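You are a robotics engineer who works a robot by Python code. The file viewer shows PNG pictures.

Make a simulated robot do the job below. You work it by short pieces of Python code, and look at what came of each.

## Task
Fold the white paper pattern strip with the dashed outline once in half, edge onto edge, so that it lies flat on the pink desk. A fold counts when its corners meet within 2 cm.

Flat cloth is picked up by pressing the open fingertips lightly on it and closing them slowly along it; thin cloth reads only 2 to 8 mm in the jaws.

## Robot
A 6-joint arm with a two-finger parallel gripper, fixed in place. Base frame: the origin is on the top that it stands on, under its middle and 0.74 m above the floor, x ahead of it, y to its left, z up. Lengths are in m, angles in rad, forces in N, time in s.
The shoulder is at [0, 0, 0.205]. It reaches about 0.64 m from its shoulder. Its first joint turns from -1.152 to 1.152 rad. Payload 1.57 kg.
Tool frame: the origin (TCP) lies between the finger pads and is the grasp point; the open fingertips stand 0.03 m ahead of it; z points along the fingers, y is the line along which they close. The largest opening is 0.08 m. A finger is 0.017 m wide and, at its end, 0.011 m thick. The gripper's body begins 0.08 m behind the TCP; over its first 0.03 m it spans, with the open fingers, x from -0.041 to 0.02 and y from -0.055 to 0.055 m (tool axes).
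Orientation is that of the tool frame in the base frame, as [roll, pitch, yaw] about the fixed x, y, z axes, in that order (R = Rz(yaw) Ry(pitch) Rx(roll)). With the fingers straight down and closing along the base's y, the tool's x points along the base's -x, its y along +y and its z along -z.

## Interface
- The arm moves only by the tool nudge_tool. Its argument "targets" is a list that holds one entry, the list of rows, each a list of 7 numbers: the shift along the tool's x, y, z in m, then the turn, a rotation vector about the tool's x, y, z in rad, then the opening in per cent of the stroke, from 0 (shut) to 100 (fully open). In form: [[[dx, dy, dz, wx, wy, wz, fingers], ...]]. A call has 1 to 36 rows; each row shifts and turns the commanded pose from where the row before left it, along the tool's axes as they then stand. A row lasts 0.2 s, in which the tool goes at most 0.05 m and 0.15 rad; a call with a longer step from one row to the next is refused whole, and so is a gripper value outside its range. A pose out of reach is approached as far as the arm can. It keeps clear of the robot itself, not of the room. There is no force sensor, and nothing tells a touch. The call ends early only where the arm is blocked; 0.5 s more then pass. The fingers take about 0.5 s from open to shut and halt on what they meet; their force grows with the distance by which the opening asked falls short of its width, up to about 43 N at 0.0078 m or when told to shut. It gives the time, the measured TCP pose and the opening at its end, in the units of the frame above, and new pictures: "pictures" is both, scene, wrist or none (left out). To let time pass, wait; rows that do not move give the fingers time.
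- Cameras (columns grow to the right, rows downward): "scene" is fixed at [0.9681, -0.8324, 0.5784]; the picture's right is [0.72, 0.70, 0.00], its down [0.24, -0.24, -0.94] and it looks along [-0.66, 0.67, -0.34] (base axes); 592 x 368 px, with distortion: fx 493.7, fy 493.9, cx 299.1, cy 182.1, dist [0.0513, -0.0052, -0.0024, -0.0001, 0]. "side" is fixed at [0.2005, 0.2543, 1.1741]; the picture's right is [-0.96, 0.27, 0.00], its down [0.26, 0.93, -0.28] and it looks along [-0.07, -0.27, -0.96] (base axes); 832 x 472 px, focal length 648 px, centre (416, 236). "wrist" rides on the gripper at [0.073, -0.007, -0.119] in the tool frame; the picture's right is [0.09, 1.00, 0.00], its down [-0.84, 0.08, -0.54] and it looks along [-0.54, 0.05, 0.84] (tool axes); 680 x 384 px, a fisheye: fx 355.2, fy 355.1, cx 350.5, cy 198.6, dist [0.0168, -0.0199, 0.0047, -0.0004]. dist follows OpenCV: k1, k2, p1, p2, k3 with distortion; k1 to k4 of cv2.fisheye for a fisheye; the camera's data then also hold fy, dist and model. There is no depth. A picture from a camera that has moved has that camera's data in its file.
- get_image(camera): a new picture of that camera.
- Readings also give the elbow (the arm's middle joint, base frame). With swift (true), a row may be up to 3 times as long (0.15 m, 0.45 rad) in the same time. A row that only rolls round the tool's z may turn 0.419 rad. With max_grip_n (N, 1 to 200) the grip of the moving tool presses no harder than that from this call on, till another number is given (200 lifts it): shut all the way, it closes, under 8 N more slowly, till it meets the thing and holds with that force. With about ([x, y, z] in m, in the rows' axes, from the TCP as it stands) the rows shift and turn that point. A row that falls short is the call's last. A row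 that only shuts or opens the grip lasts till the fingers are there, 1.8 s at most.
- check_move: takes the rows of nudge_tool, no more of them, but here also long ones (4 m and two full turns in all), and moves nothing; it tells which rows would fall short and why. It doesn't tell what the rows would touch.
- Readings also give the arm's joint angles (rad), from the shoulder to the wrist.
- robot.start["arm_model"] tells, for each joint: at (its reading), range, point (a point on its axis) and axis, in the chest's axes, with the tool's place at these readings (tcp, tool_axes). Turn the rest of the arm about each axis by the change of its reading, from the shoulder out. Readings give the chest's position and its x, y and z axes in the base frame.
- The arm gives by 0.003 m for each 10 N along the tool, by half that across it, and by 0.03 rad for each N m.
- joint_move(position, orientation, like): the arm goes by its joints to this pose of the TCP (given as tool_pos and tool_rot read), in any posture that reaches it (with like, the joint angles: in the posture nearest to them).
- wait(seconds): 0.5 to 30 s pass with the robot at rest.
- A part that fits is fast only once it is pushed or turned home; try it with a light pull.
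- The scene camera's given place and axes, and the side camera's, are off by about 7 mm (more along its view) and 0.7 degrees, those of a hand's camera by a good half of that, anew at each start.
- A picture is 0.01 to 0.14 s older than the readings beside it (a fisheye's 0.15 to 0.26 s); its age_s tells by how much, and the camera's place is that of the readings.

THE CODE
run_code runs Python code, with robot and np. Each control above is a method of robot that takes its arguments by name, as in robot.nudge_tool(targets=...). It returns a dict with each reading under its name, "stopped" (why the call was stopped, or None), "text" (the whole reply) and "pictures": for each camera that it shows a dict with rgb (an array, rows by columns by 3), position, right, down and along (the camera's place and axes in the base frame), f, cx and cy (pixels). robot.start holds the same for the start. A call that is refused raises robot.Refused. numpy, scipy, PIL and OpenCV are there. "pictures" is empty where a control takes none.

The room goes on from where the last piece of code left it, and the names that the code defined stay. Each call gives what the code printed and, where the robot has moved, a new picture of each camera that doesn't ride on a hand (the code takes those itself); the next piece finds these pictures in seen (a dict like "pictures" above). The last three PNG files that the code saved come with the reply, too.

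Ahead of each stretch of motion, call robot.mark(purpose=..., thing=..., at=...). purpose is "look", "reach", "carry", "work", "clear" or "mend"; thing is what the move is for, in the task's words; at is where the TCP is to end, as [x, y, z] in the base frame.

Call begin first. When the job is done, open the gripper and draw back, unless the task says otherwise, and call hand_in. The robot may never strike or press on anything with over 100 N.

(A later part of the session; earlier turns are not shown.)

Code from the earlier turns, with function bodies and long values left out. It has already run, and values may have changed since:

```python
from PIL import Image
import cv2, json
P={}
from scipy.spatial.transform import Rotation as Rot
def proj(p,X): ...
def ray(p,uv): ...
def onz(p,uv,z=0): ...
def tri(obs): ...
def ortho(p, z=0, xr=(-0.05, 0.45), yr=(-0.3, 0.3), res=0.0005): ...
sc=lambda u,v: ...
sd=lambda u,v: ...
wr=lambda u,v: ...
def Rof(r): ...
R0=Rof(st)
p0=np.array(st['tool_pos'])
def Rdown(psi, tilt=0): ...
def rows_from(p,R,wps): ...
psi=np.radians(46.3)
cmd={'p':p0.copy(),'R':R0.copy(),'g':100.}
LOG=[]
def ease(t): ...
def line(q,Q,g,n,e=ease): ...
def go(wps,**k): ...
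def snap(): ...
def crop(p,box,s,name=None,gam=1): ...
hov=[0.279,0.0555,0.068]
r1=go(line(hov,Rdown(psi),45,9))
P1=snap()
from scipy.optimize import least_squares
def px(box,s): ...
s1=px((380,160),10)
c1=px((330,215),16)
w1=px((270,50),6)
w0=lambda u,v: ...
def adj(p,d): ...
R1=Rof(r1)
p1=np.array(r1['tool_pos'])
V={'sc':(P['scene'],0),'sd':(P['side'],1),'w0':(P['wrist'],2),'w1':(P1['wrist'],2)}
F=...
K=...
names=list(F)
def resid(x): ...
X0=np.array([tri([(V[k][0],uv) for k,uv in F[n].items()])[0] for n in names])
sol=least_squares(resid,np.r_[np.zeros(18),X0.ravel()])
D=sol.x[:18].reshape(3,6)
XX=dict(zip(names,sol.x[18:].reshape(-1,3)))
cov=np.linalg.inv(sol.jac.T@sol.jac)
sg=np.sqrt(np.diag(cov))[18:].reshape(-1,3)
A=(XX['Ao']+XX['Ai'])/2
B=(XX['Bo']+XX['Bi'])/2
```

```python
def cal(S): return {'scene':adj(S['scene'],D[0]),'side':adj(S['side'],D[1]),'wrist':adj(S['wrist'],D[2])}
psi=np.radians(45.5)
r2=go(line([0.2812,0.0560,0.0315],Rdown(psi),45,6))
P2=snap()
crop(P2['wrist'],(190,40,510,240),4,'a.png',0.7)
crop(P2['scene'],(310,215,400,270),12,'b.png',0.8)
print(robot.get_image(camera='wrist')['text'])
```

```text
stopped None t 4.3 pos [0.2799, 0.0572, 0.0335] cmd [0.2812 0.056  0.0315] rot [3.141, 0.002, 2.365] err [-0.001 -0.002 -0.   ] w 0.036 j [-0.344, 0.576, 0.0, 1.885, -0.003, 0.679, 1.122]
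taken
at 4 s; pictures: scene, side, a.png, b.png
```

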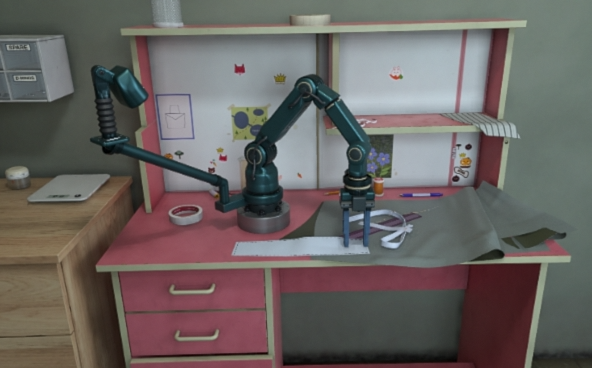

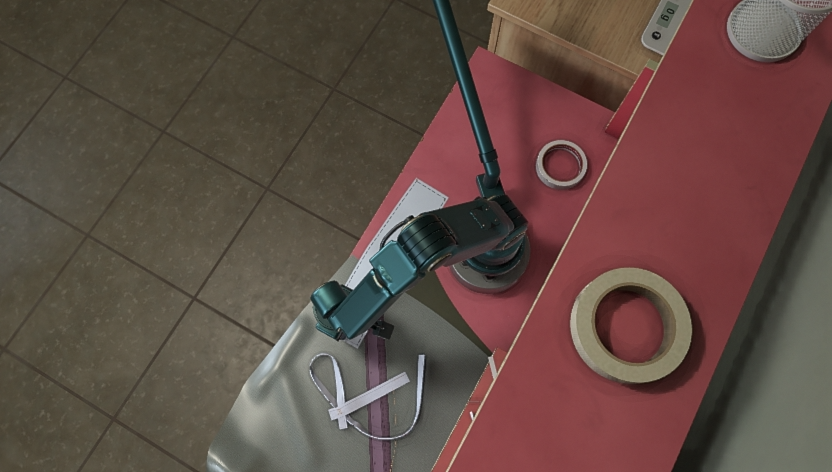

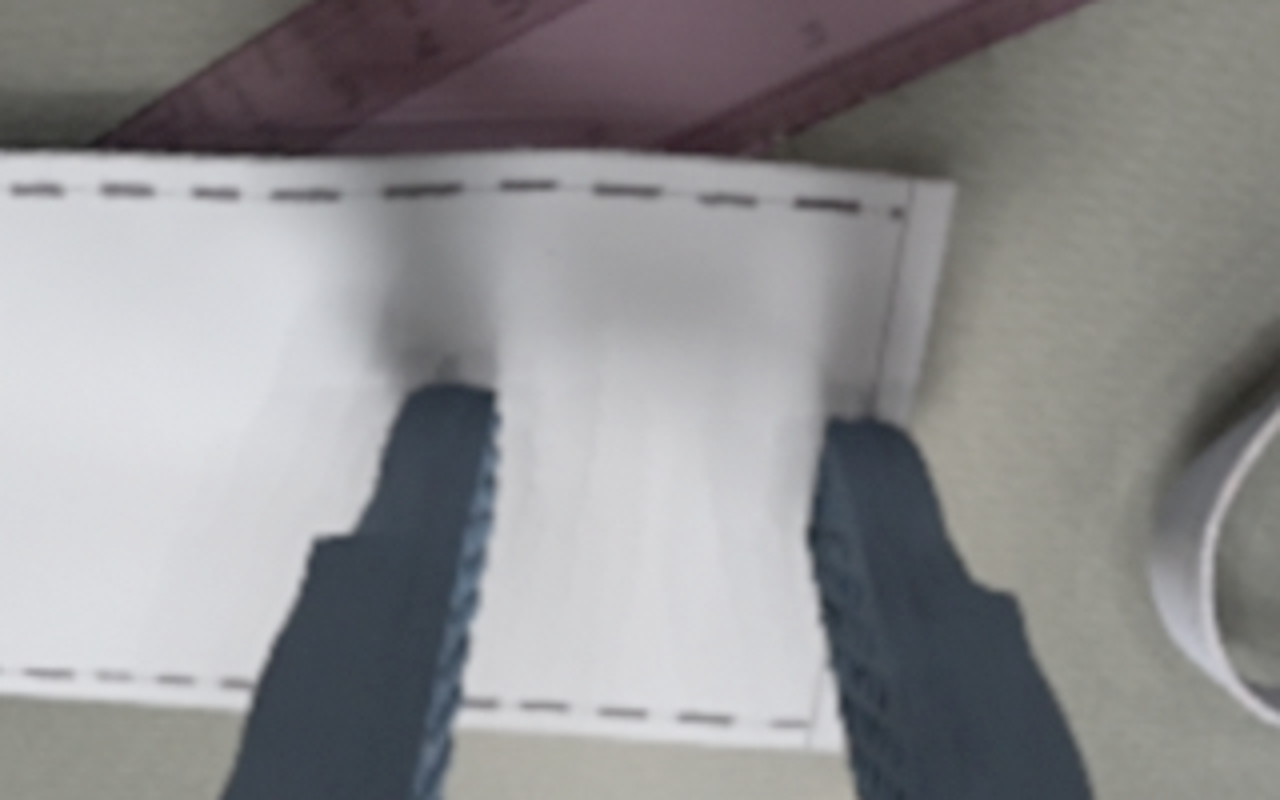

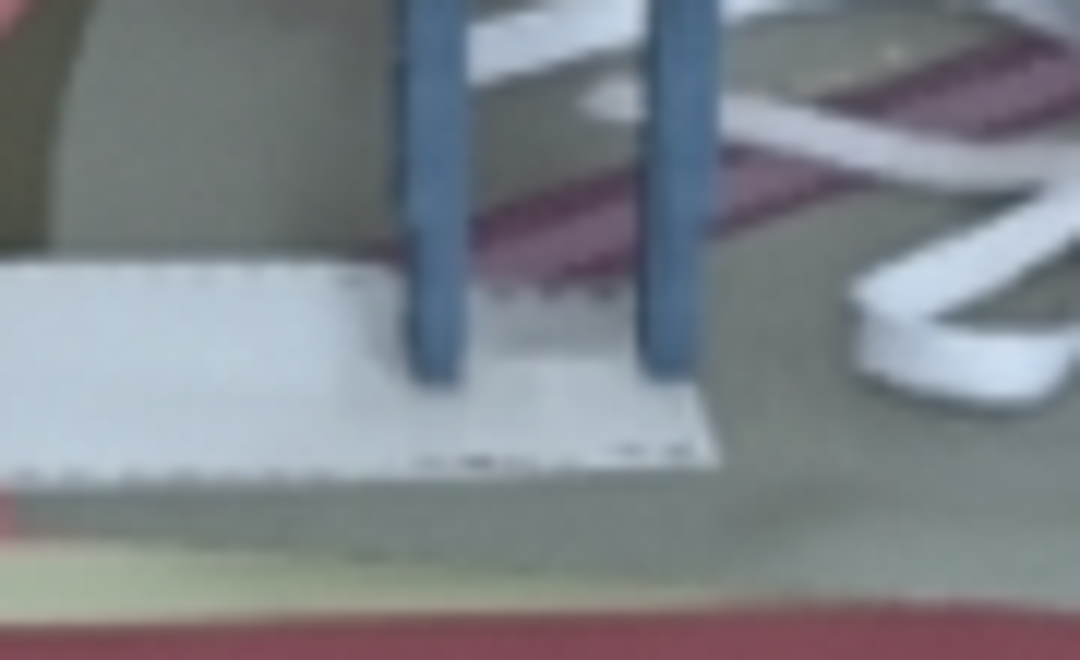

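```python
robot.mark(purpose='work',thing='pinch the far end of the white paper pattern strip',at=[0.281,0.056,0.0335])
r3=go(line(cmd['p'],cmd['R'],0,10,e=lambda t:t))
P3=snap()
crop(P3['wrist'],(100,0,600,300),3,'a.png',0.7)
crop(P3['scene'],(220,205,420,275),7,'b.png',0.8)
```

```text
stopped None t 6.7 pos [0.2799, 0.0572, 0.0335] cmd [0.2812 0.056  0.0315] rot [-3.141, 0.002, 2.365] err [ 0.001 -0.002 -0.   ] w 0.0001 j [-0.346, 0.576, 0.0, 1.883, -0.003, 0.682, 1.124]
at 9 s; pictures: scene, side, a.png, b.png
```

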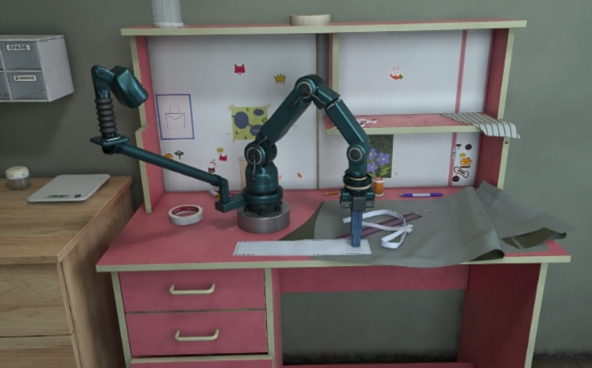

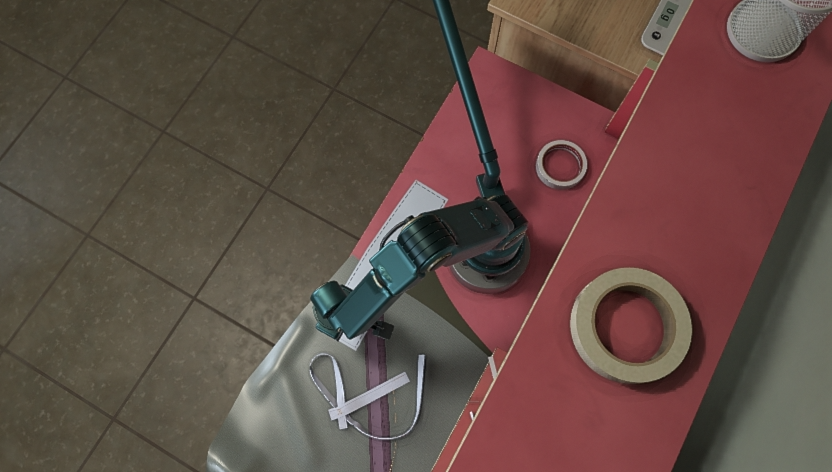

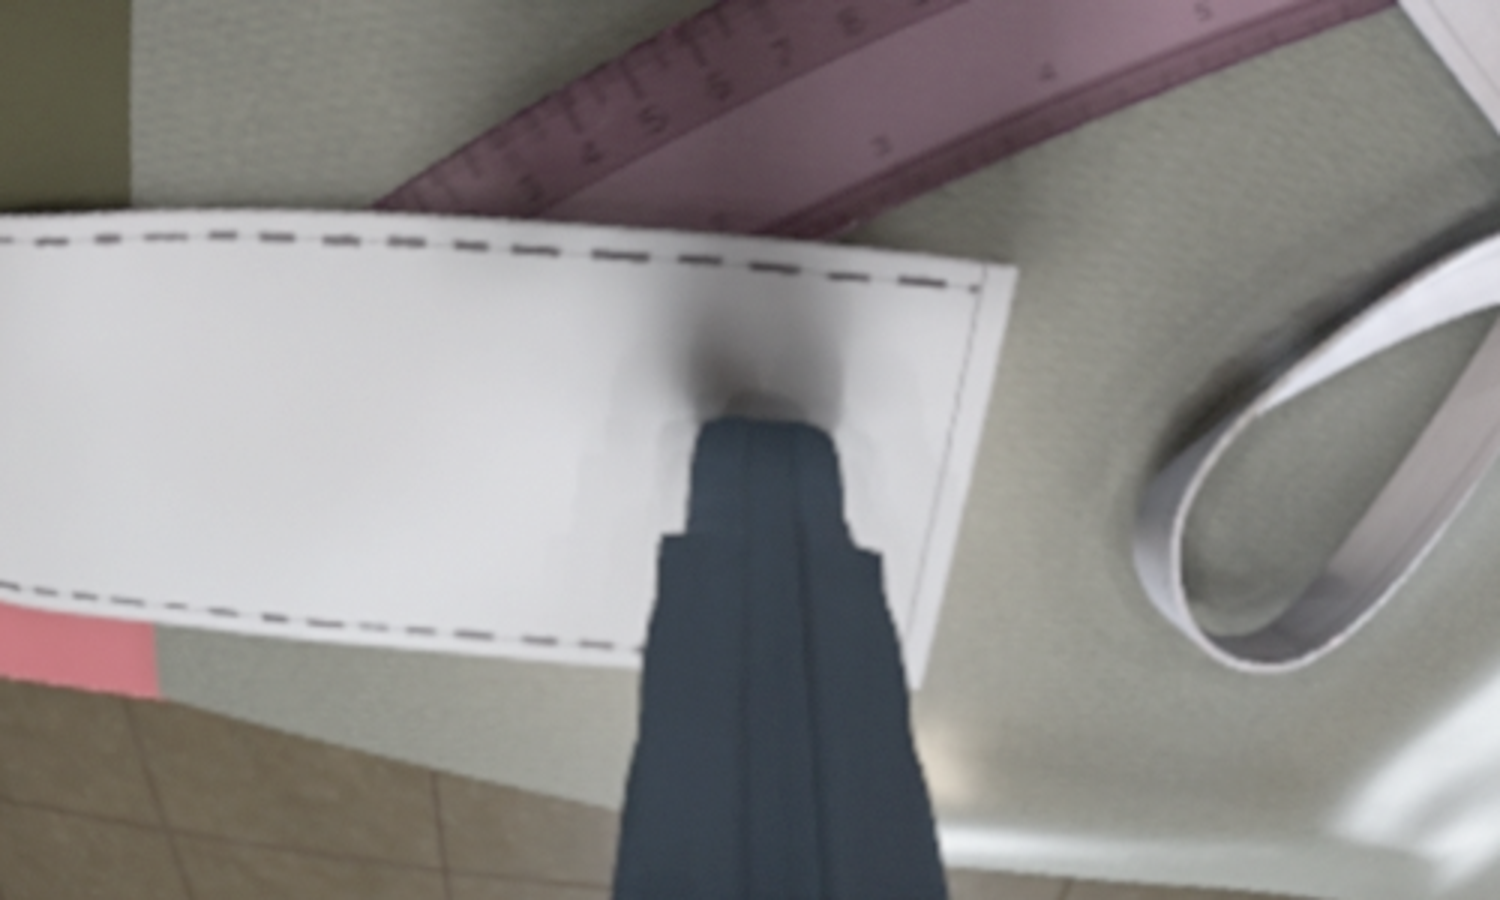

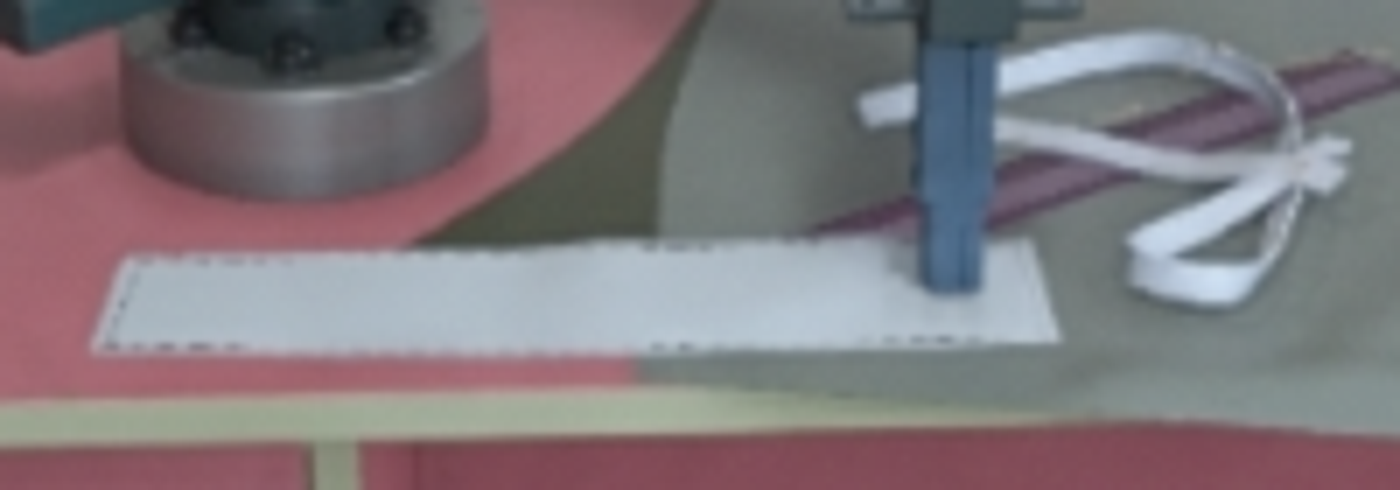

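```python
u=np.array([np.cos(np.radians(45)),np.sin(np.radians(45)),0]);nn=np.array([u[1],-u[0],0]);kz=np.array([0,0,1.])
A0=A.copy();A0[2]=0
def SN(s,n,z=0): return A0+s*u+n*nn+z*kz
def toSN(X): X=np.array(X)-A0; return np.array([X@u,X@nn,X[2]])
def strip_view(p,z=0.002,sr=(-0.05,0.40),nr=(-0.09,0.09),res=0.0003,grid=0.02,gam=1):
    ss=np.arange(sr[0],sr[1],res);ns=np.arange(nr[0],nr[1],res)
    NN,SS=np.meshgrid(ns,ss,indexing='ij')
    X=A0+SS.reshape(-1,1)*u+NN.reshape(-1,1)*nn+z*kz
    uv=proj(p,X).astype(np.float32)
    im=cv2.remap(p['rgb'],uv[:,0].reshape(SS.shape),uv[:,1].reshape(SS.shape),cv2.INTER_CUBIC)
    im=np.ascontiguousarray(np.clip((im/255.)**gam*255,0,255).astype(np.uint8))
    for s in np.arange(np.ceil(sr[0]/grid)*grid,sr[1],grid):
        c=min(int((s-sr[0])/res),im.shape[1]-1);im[::8,c]=(255,255,0);cv2.putText(im,'%d'%round(s*1000),(c+2,12),0,0.4,(255,255,0),1)
    for n in np.arange(np.ceil(nr[0]/grid)*grid,nr[1],grid):
        r=min(int((n-nr[0])/res),im.shape[0]-1);im[r,::8]=(255,255,0);cv2.putText(im,'%d'%round(n*1000),(2,r-2),0,0.4,(255,255,0),1)
    return im
ims=[strip_view(cal(S)['wrist'],0.003,sr=(0.0,0.40),nr=(-0.07,0.07)) for S in (P1,P2,P3)]
Image.fromarray(np.vstack(ims)).save('a.png')
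ims=[np.array(crop(S['scene'],(220,225,400,270),8)) for S in (P,P1,P2,P3)]
Image.fromarray(np.vstack(ims)).save('b.png')
# contrast stretch of the paper's shading
ims=[]
for S in (P1,P2,P3):
    g=strip_view(cal(S)['wrist'],0.003,sr=(0.0,0.40),nr=(-0.05,0.05),grid=1).astype(float).mean(2)
    m=np.percentile(g,80);ims.append(np.clip((g-m+25)*6,0,255).astype(np.uint8))
Image.fromarray(np.vstack(ims)).save('c.png')
```

```text
at 9 s; pictures: a.png, b.png, c.png
```

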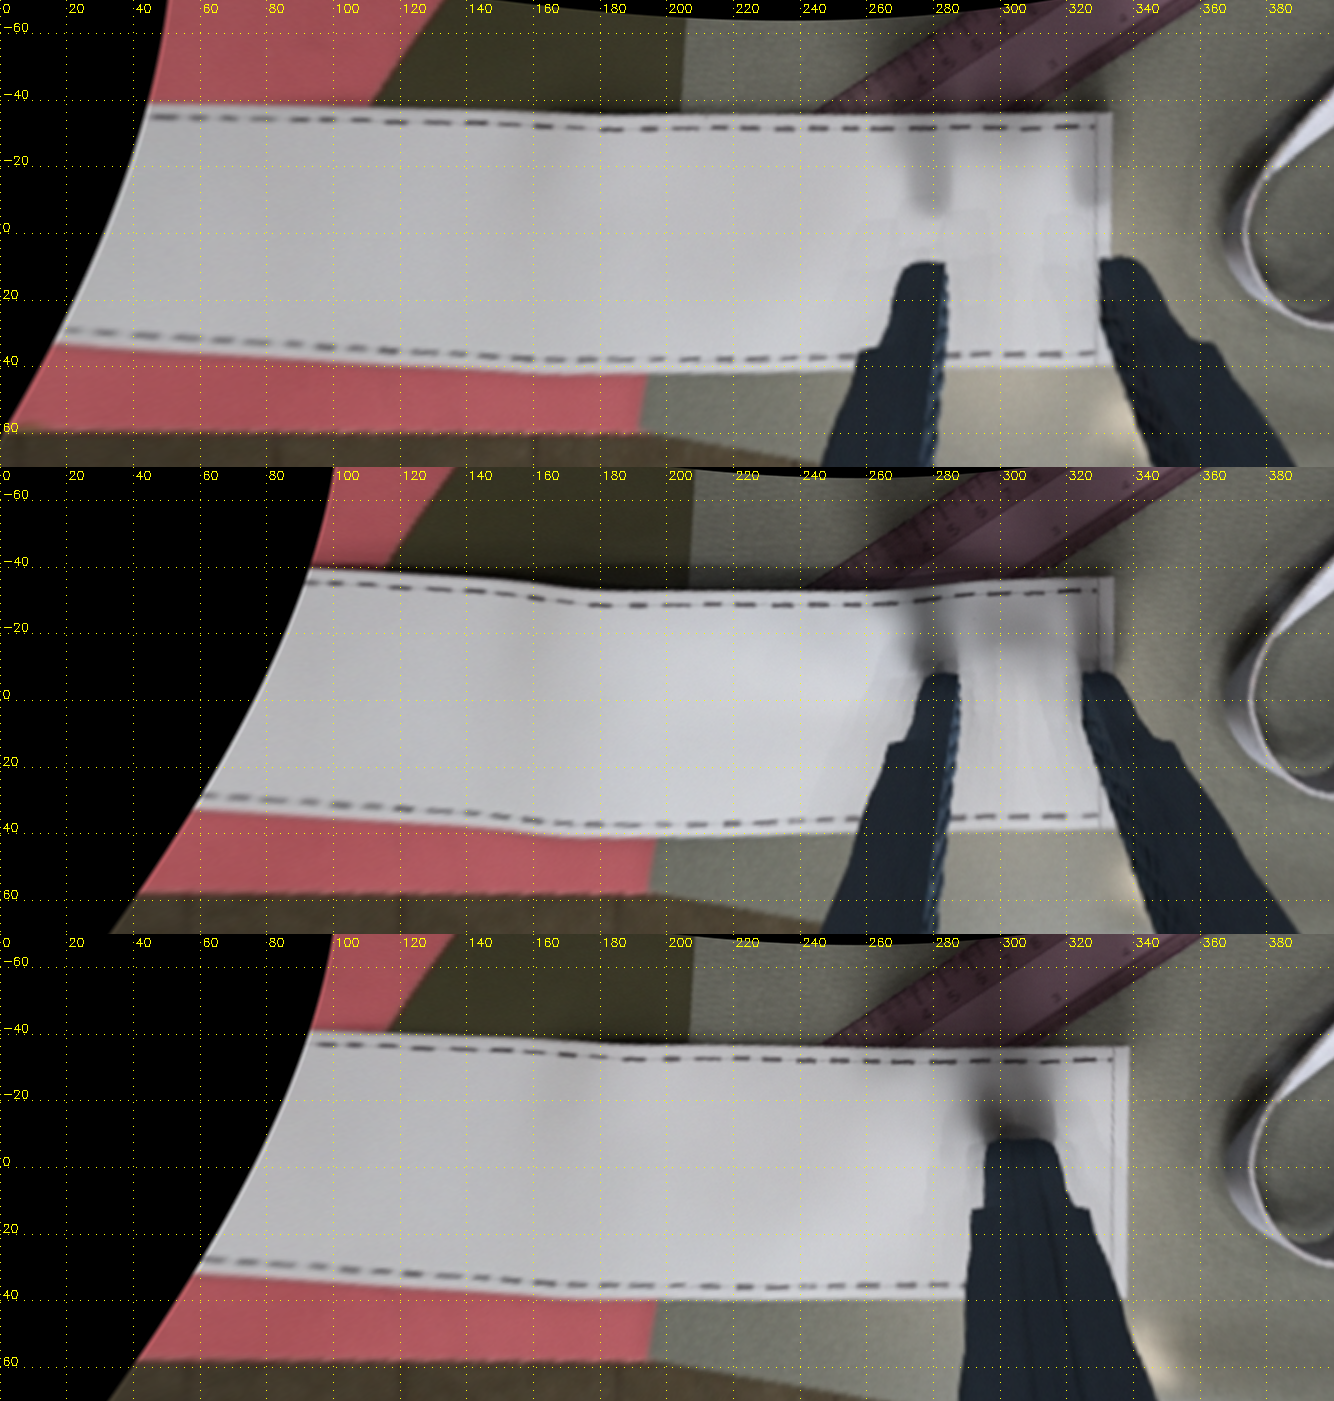

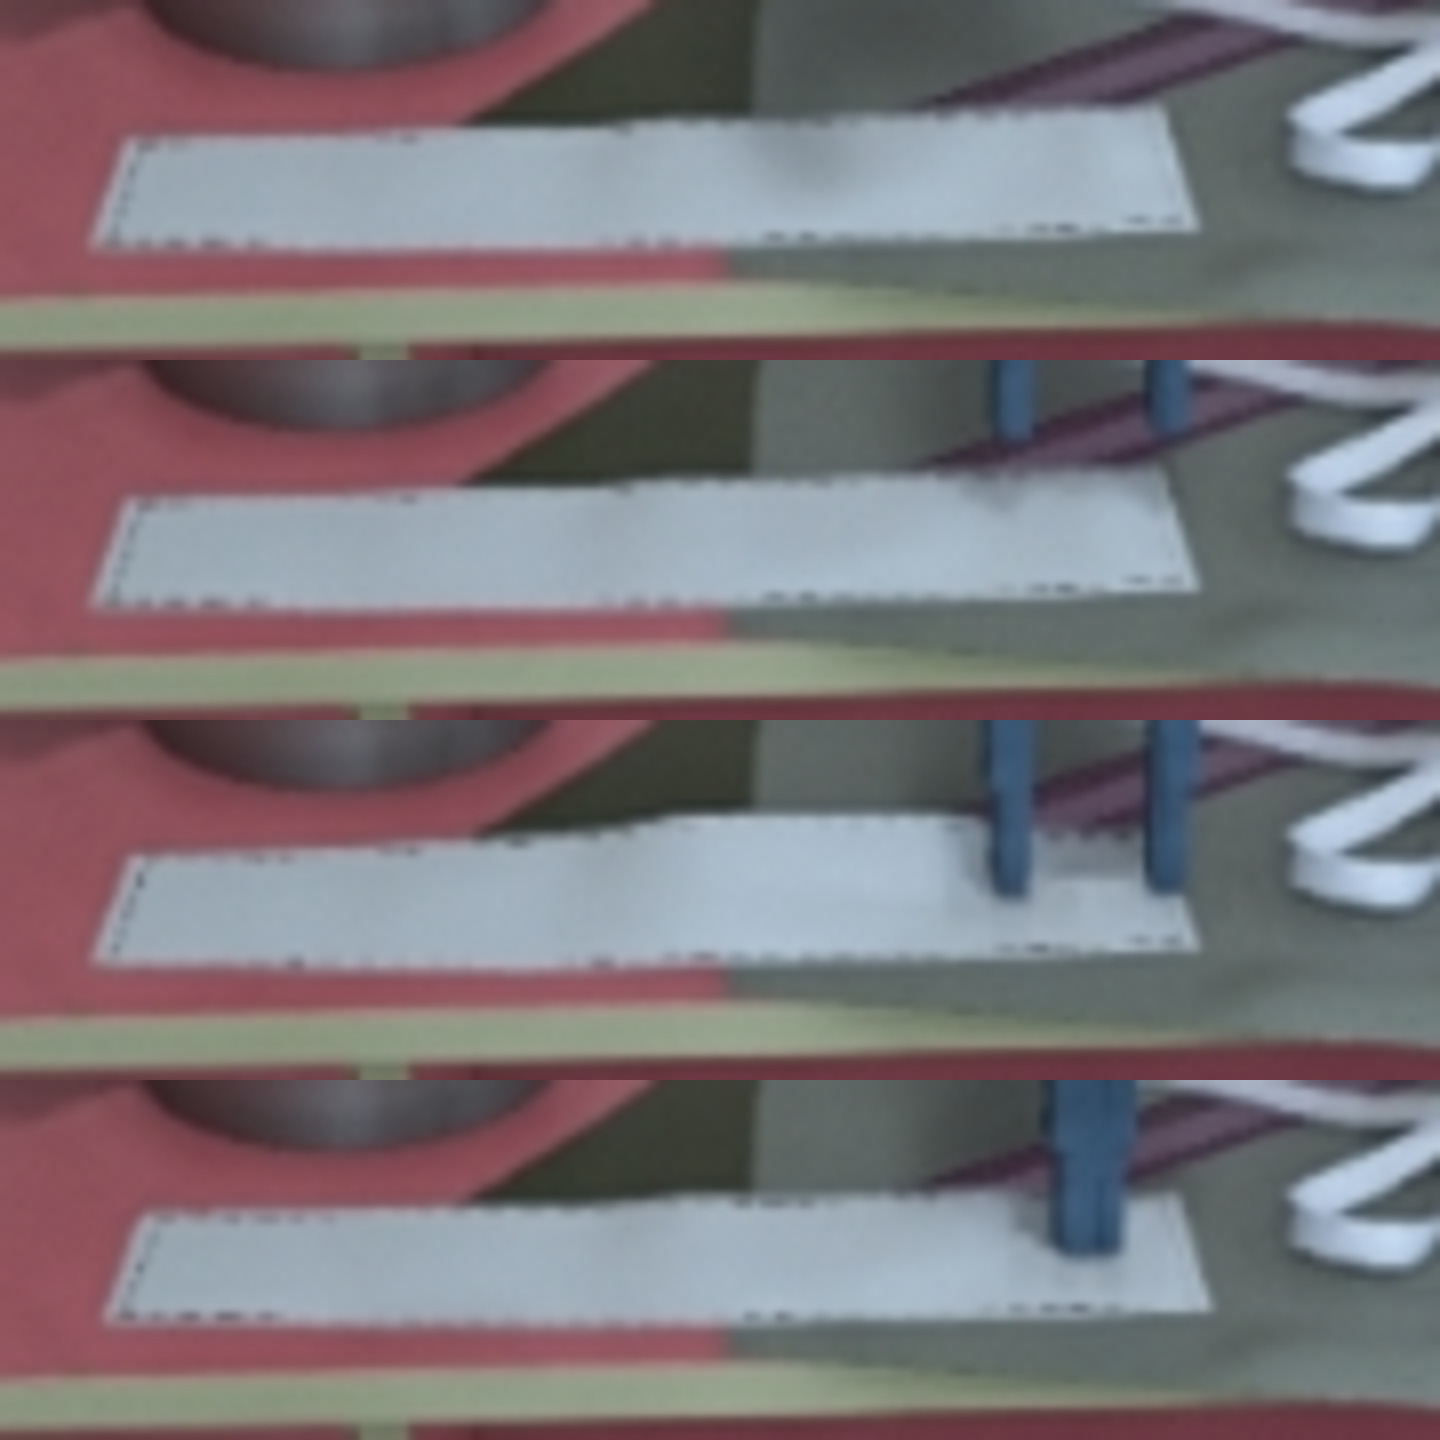

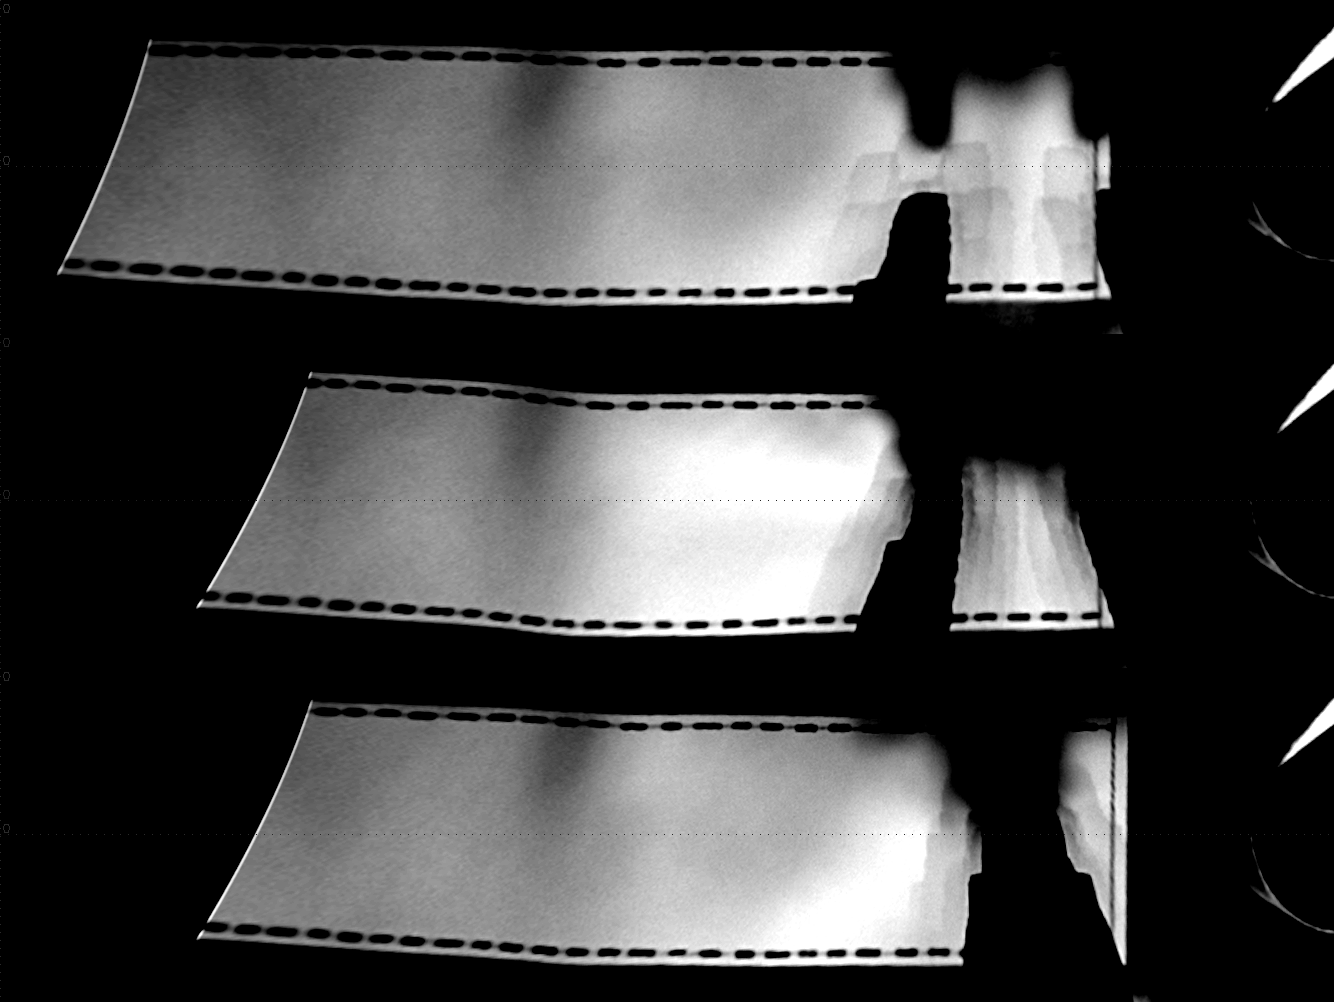

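```python
import matplotlib; matplotlib.use('Agg'); import matplotlib.pyplot as plt
from scipy.ndimage import map_coordinates, gaussian_filter1d
def edge(p,n0,n1,ss,z=0.003):
    ns=np.linspace(n0,n1,161);out=[]
    g=p['rgb'].astype(float)[...,2]
    for s in ss:
        uv=proj(p,A0+s*u+ns[:,None]*nn+z*kz)
        v=map_coordinates(g,[uv[:,1],uv[:,0]],order=3,mode='nearest',prefilter=False)
        d=np.gradient(gaussian_filter1d(v,3));i=np.argmax(d*np.linspace(1.2,1,161));lo=max(i-10,0);w=np.clip(d[lo:i+11],0,None)**3
        out.append((ns[lo:i+11]*w).sum()/max(w.sum(),1e-9))
    return np.array(out)
ss=np.arange(0.09,0.338,0.001)
fig,ax=plt.subplots(2,1,figsize=(15,10))
for S,l in zip((P1,P2,P3),'123'):
    p=cal(S)['wrist']
    ax[0].plot(ss*1000,edge(p,-0.046,-0.031,ss)*1000,label=l)
    ax[1].plot(ss*1000,edge(p,0.047,0.032,ss)*1000,label=l)
for a in ax:a.grid();a.legend();a.set_xticks(range(90,340,10))
plt.tight_layout();plt.savefig('a.png')
```

```text
Traceback (most recent call last):
  File "code10", line 2, in <module>
    import matplotlib; matplotlib.use('Agg'); import matplotlib.pyplot as plt
    ^^^^^^^^^^^^^^^^^
ModuleNotFoundError: No module named 'matplotlib'
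at 9 s; pictures: none, as the robot has not moved
```

```python
def stretch(p,nr,z=0.003,sr=(0.06,0.345)):
    ss=np.arange(sr[0],sr[1],0.0002);ns=np.arange(nr[0],nr[1],0.00007)
    NN,SS=np.meshgrid(ns,ss,indexing='ij')
    uv=proj(p,A0+SS.reshape(-1,1)*u+NN.reshape(-1,1)*nn+z*kz).astype(np.float32)
    im=np.ascontiguousarray(cv2.remap(p['rgb'],uv[:,0].reshape(SS.shape),uv[:,1].reshape(SS.shape),cv2.INTER_CUBIC))
    for s in np.arange(sr[0],sr[1],0.01):
        c=int((s-sr[0])/0.0002);im[::8,c]=(255,255,0);cv2.putText(im,'%d'%round(s*1000),(c+2,12),0,0.4,(255,255,0),1)
    return im
Image.fromarray(np.vstack([stretch(cal(S)['wrist'],(-0.044,-0.026)) for S in (P1,P2,P3)])).save('a.png')
Image.fromarray(np.vstack([stretch(cal(S)['wrist'],(0.028,0.046)) for S in (P1,P2,P3)])).save('b.png')
```

```text
at 9 s; pictures: a.png, b.png
```

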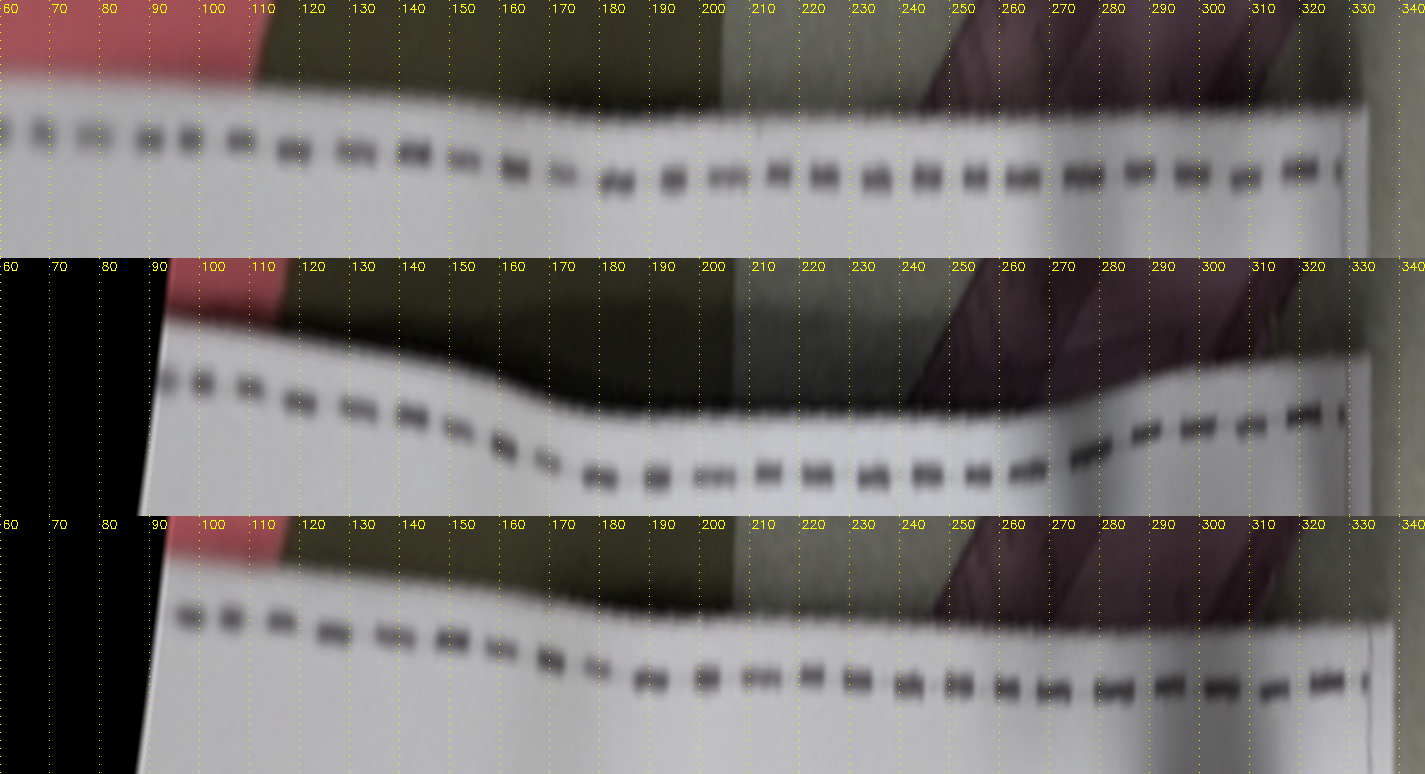

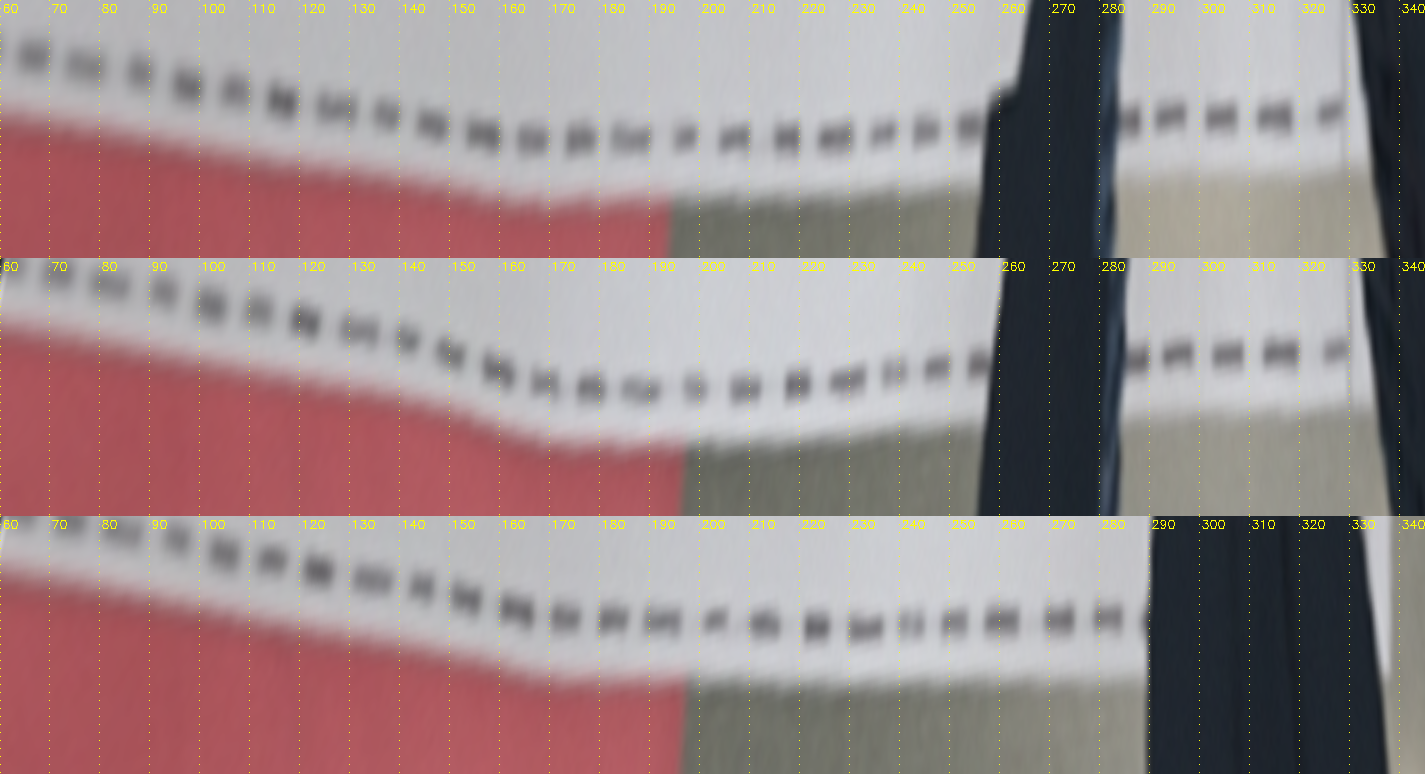

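```python
from scipy.ndimage import map_coordinates, gaussian_filter1d
def edge(p,n0,n1,ss,z=0.003):
    ns=np.linspace(n0,n1,161);out=[]
    g=p['rgb'].astype(float)[...,2]
    for s in ss:
        v=0
        for ds in np.linspace(-.004,.004,9):
            uv=proj(p,A0+(s+ds)*u+ns[:,None]*nn+z*kz)
            v=v+map_coordinates(g,[uv[:,1],uv[:,0]],order=1,mode='nearest')/9
        lo=v[:15].mean();hi=np.percentile(v[100:],60);h=(lo+hi)/2
        i=np.argmax(v>h)
        out.append(ns[i] if hi-lo>35 and hi>150 else np.nan)
    return np.array(out)
def avg(cam,k=8):
    ps=[robot.get_image(camera=cam)['pictures'][cam] for _ in range(k)]
    q=dict(ps[0]);q['rgb']=np.mean([p['rgb'] for p in ps],0).astype(np.uint8);return q
ss=np.arange(0.01,0.335,0.01)
C0,C1=cal(P),cal(P1)
def zn(obs,s):
    M=[];b=[]
    for p,na in obs:
        if np.isnan(na):continue
        c=toSN(p['position']);k=(na-c[1])/(c[2]-0.003) # na = n + k*(z-.003)
        M.append([1,k]);b.append(na)
    if len(M)<2:return (np.nan,np.nan)
    x=np.linalg.lstsq(np.array(M),np.array(b),rcond=None)[0];return x[0]*1000,(x[1]+.003)*1000
Ei={k:edge(p,-0.052,-0.022,ss) for k,p in dict(sc=C1['scene'],s0=C0['side'],w1=C1['wrist']).items()}
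Eo={k:edge(p,0.052,0.022,ss) for k,p in dict(sc=C1['scene'],s1=C1['side'],s0=C0['side'],w1=C1['wrist']).items()}
for i,s in enumerate(ss):
    print('%3d'%round(s*1000),'in',*['%6.1f'%(Ei[k][i]*1000) for k in Ei],'| %6.1f %5.1f'%zn([(C1['scene'],Ei['sc'][i]),(C1['wrist'],Ei['w1'][i])],s),'  out',*['%6.1f'%(Eo[k][i]*1000) for k in Eo],'| %6.1f %5.1f'%zn([(C1['scene'],Eo['sc'][i]),(C1['wrist'],Eo['w1'][i])],s))
Image.fromarray(np.vstack([strip_view(C0['side']),strip_view(C1['side'])])).save('a.png')
```

```text
10 in    nan    nan  -42.6 |    nan   nan   out   39.2   37.6    nan   32.9 |   34.4   0.4
 20 in  -33.2    nan  -41.5 |  -40.9  -0.8   out   39.6   38.1    nan   32.9 |   34.5   0.2
 30 in  -33.1    nan  -40.4 |  -39.8  -0.4   out   40.6   38.9    nan   33.8 |   35.4   0.2
 40 in  -32.7    nan  -39.2 |  -38.7  -0.0   out   41.3   39.4    nan   34.6 |   36.2   0.2
 50 in  -32.3    nan  -38.7 |  -38.2   0.1   out   42.2   40.2    nan   35.1 |   36.8   0.1
 60 in  -32.1    nan  -38.5 |  -38.0   0.1   out   44.1   40.7    nan   35.9 |   37.9  -0.4
 70 in  -31.9    nan  -38.5 |  -38.0  -0.0   out   45.1   41.3    nan   36.2 |   38.4  -0.6
 80 in  -32.5    nan  -38.1 |  -37.7   0.4   out   45.4   41.9    nan   37.0 |   39.0  -0.4
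 90 in  -34.9    nan  -37.9 |  -37.7   1.6   out   45.6   42.2    nan   37.6 |   39.5  -0.3
100 in  -34.6  -36.2  -37.6 |  -37.3   1.6   out   45.6   42.8    nan   38.1 |   40.0  -0.1
110 in  -33.4  -35.7  -37.4 |  -37.0   1.2   out   45.8   43.4    nan   38.9 |   40.6   0.2
120 in  -33.6  -35.9  -37.4 |  -37.1   1.3   out   46.2   43.8    nan   39.4 |   41.1   0.3
130 in  -33.8  -35.5  -37.2 |  -36.9   1.5   out   46.6   44.1    nan   39.8 |   41.5   0.3
140 in  -33.2  -35.5  -37.0 |  -36.7   1.3   out   46.9   44.5    nan   40.4 |   42.0   0.3
150 in  -33.1  -35.3  -36.8 |  -36.5   1.3   out   46.9   45.1    nan   40.9 |   42.4   0.6
160 in  -34.6  -34.7  -36.2 |  -36.1   2.2   out   46.0   45.6    nan   41.7 |   42.8   1.3
170 in  -36.6  -34.4  -35.9 |  -35.9   3.3   out   45.2   45.6    nan   42.1 |   42.9   1.7
180 in  -36.6  -34.2  -35.5 |  -35.6   3.5   out   46.0   45.4    nan   41.9 |   42.9   1.3
190 in  -36.2  -34.2  -35.5 |  -35.6   3.3   out   46.6   45.2   30.6   41.7 |   42.9   1.0
200 in  -35.7  -34.4  -35.5 |  -35.5   3.1   out   46.2   45.1   37.9   41.7 |   42.8   1.2
210 in  -34.4  -34.2  -35.3 |  -35.2   2.6   out   44.1   44.7   44.3   41.7 |   42.3   2.0
220 in  -33.8  -34.2  -35.5 |  -35.4   2.2   out   44.3   44.5   45.1   41.7 |   42.3   1.9
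230 in  -35.3  -34.2  -35.5 |  -35.5   2.9   out   44.9    nan   44.5   41.5 |   42.3   1.6
240 in  -36.6  -34.2  -35.3 |  -35.4   3.6   out   45.2    nan   44.1   41.1 |   42.2   1.3
250 in  -35.7  -34.4  -35.3 |  -35.3   3.2   out   45.4    nan   43.8   41.1 |   42.2   1.3
260 in  -36.2  -34.6  -35.3 |  -35.4   3.4   out   46.2    nan   43.6   34.4 |   37.2  -1.9
270 in  -37.4  -34.7  -35.5 |  -35.7   3.9   out   46.6    nan   42.8    nan |    nan   nan
280 in    nan  -34.9    nan |    nan   nan   out   46.9    nan   33.6    nan |    nan   nan
290 in  -36.8  -34.9  -35.7 |  -35.8   3.5   out   41.7    nan   38.9   40.4 |   40.7   2.5
300 in  -36.1  -34.7  -35.3 |  -35.4   3.3   out   44.5   46.0   42.6   40.2 |   41.3   1.3
310 in  -35.9  -34.7  -35.5 |  -35.5   3.2   out   45.1   41.7   42.2   40.2 |   41.4   1.0
320 in  -35.7  -35.3  -35.9 |  -35.9   2.9   out   44.7    nan   42.1   40.2 |   41.3   1.2
330 in    nan  -35.7    nan |    nan   nan   out   44.9    nan   41.9    nan |    nan   nan
at 9 s; pictures: a.png
```

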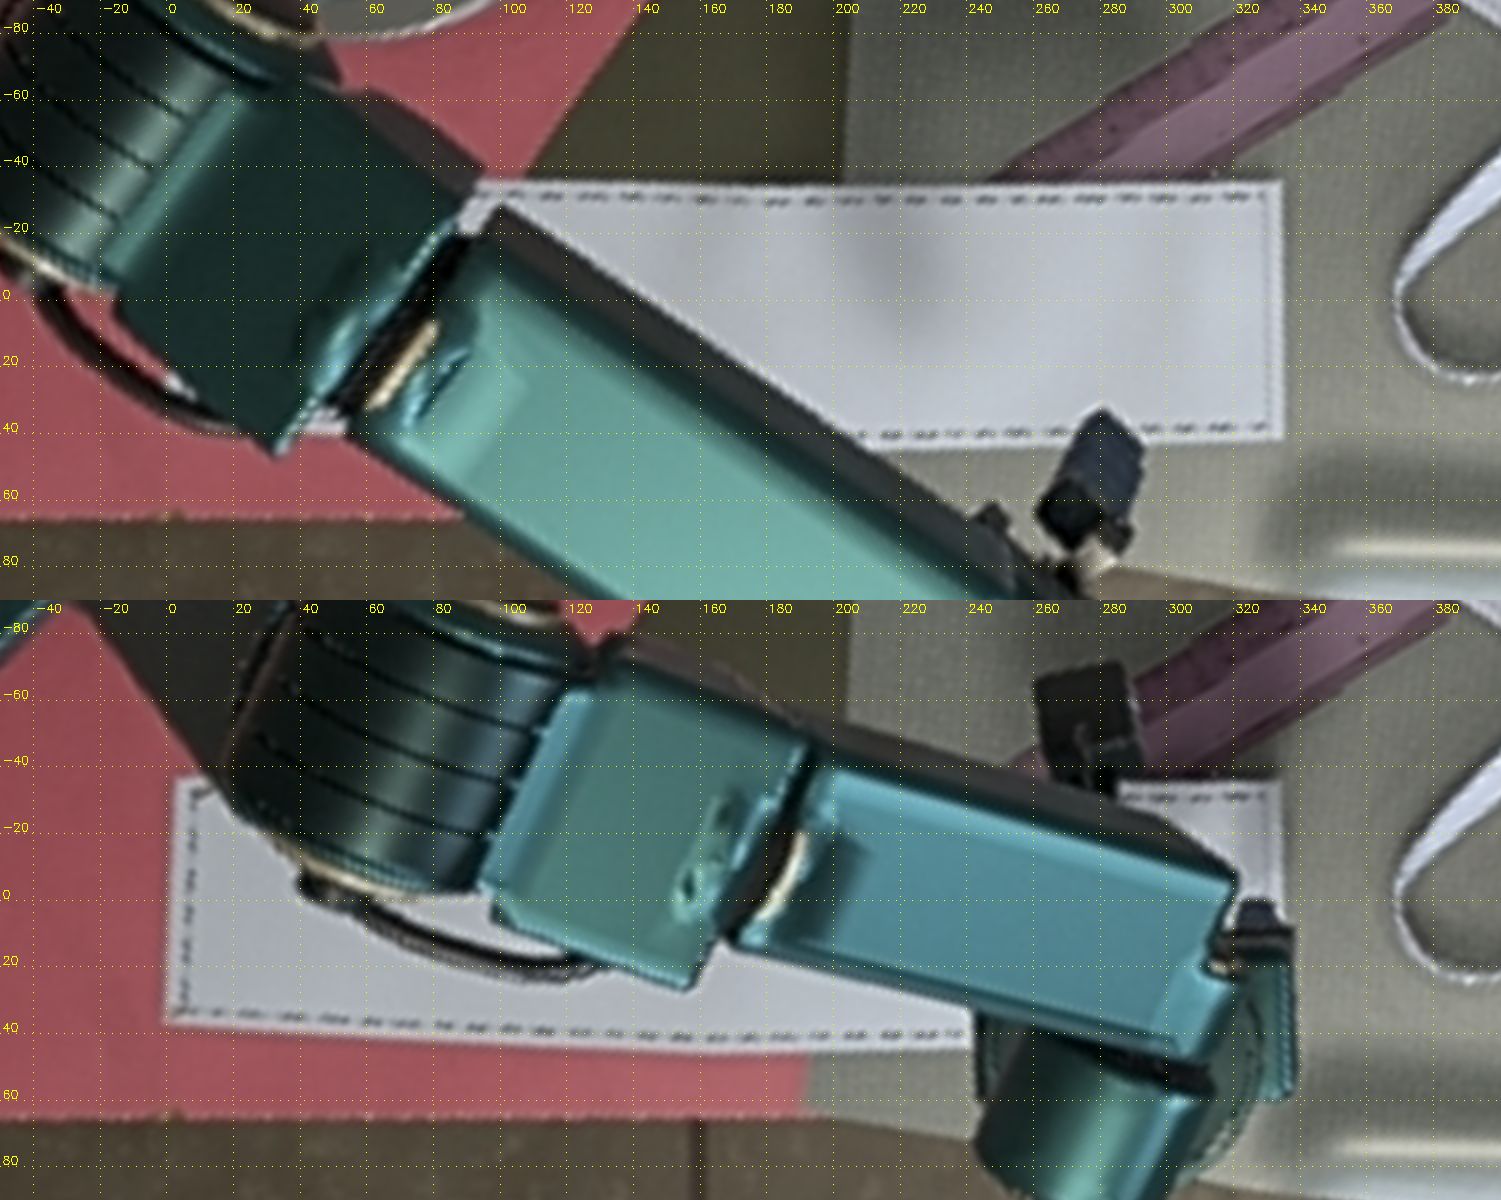

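```python
robot.mark(purpose='mend',thing='grip the far end of the white paper pattern strip anew',at=SN(0.309,0.009,0.032).round(4).tolist())
Q=Rdown(psi,-0.03)
pg=SN(0.3095+0.0009,0.0095,0.0302)
pa=cmd['p'].copy();Ra=cmd['R'];rv=Rot.from_matrix(Ra.T@Q).as_rotvec()
zs=[0.036,0.042,0.045,0.045,0.044,0.041,0.037,0.033,0.0308,0.0302]
fs=[0,0.1,0.35,0.65,0.9,1,1,1,1,1]
gs=[0,15,40,65,82.5,82.5,82.5,82.5,82.5,82.5]
wps=[]
for z,f,g in zip(zs,fs,gs):
    q=pa+(pg-pa)*f;q[2]=z
    wps.append((q,Ra@Rot.from_rotvec(rv*f).as_matrix(),g))
r4=go(wps)
print(toSN(r4['tool_pos']))
P4=snap()
crop(P4['wrist'],(150,20,550,260),4,'a.png',0.7)
crop(P4['scene'],(220,205,420,275),7,'b.png',0.8)
Image.fromarray(strip_view(cal(P4)['wrist'],0.002,sr=(0.2,0.40),nr=(-0.06,0.06),res=0.00015,grid=0.01)).save('c.png')
```

```text
stopped None t 11.4 pos [0.2887, 0.0577, 0.0328] cmd [0.2902 0.0548 0.0302] rot [-3.118, 0.003, 2.366] err [-0.006 -0.003 -0.001] w 0.0657 j [-0.34, 0.62, 0.0, 1.801, -0.017, 0.742, 1.129]
[0.31135359 0.00636405 0.0328    ]
at 13 s; pictures: scene, side, a.png, b.png, c.png
```

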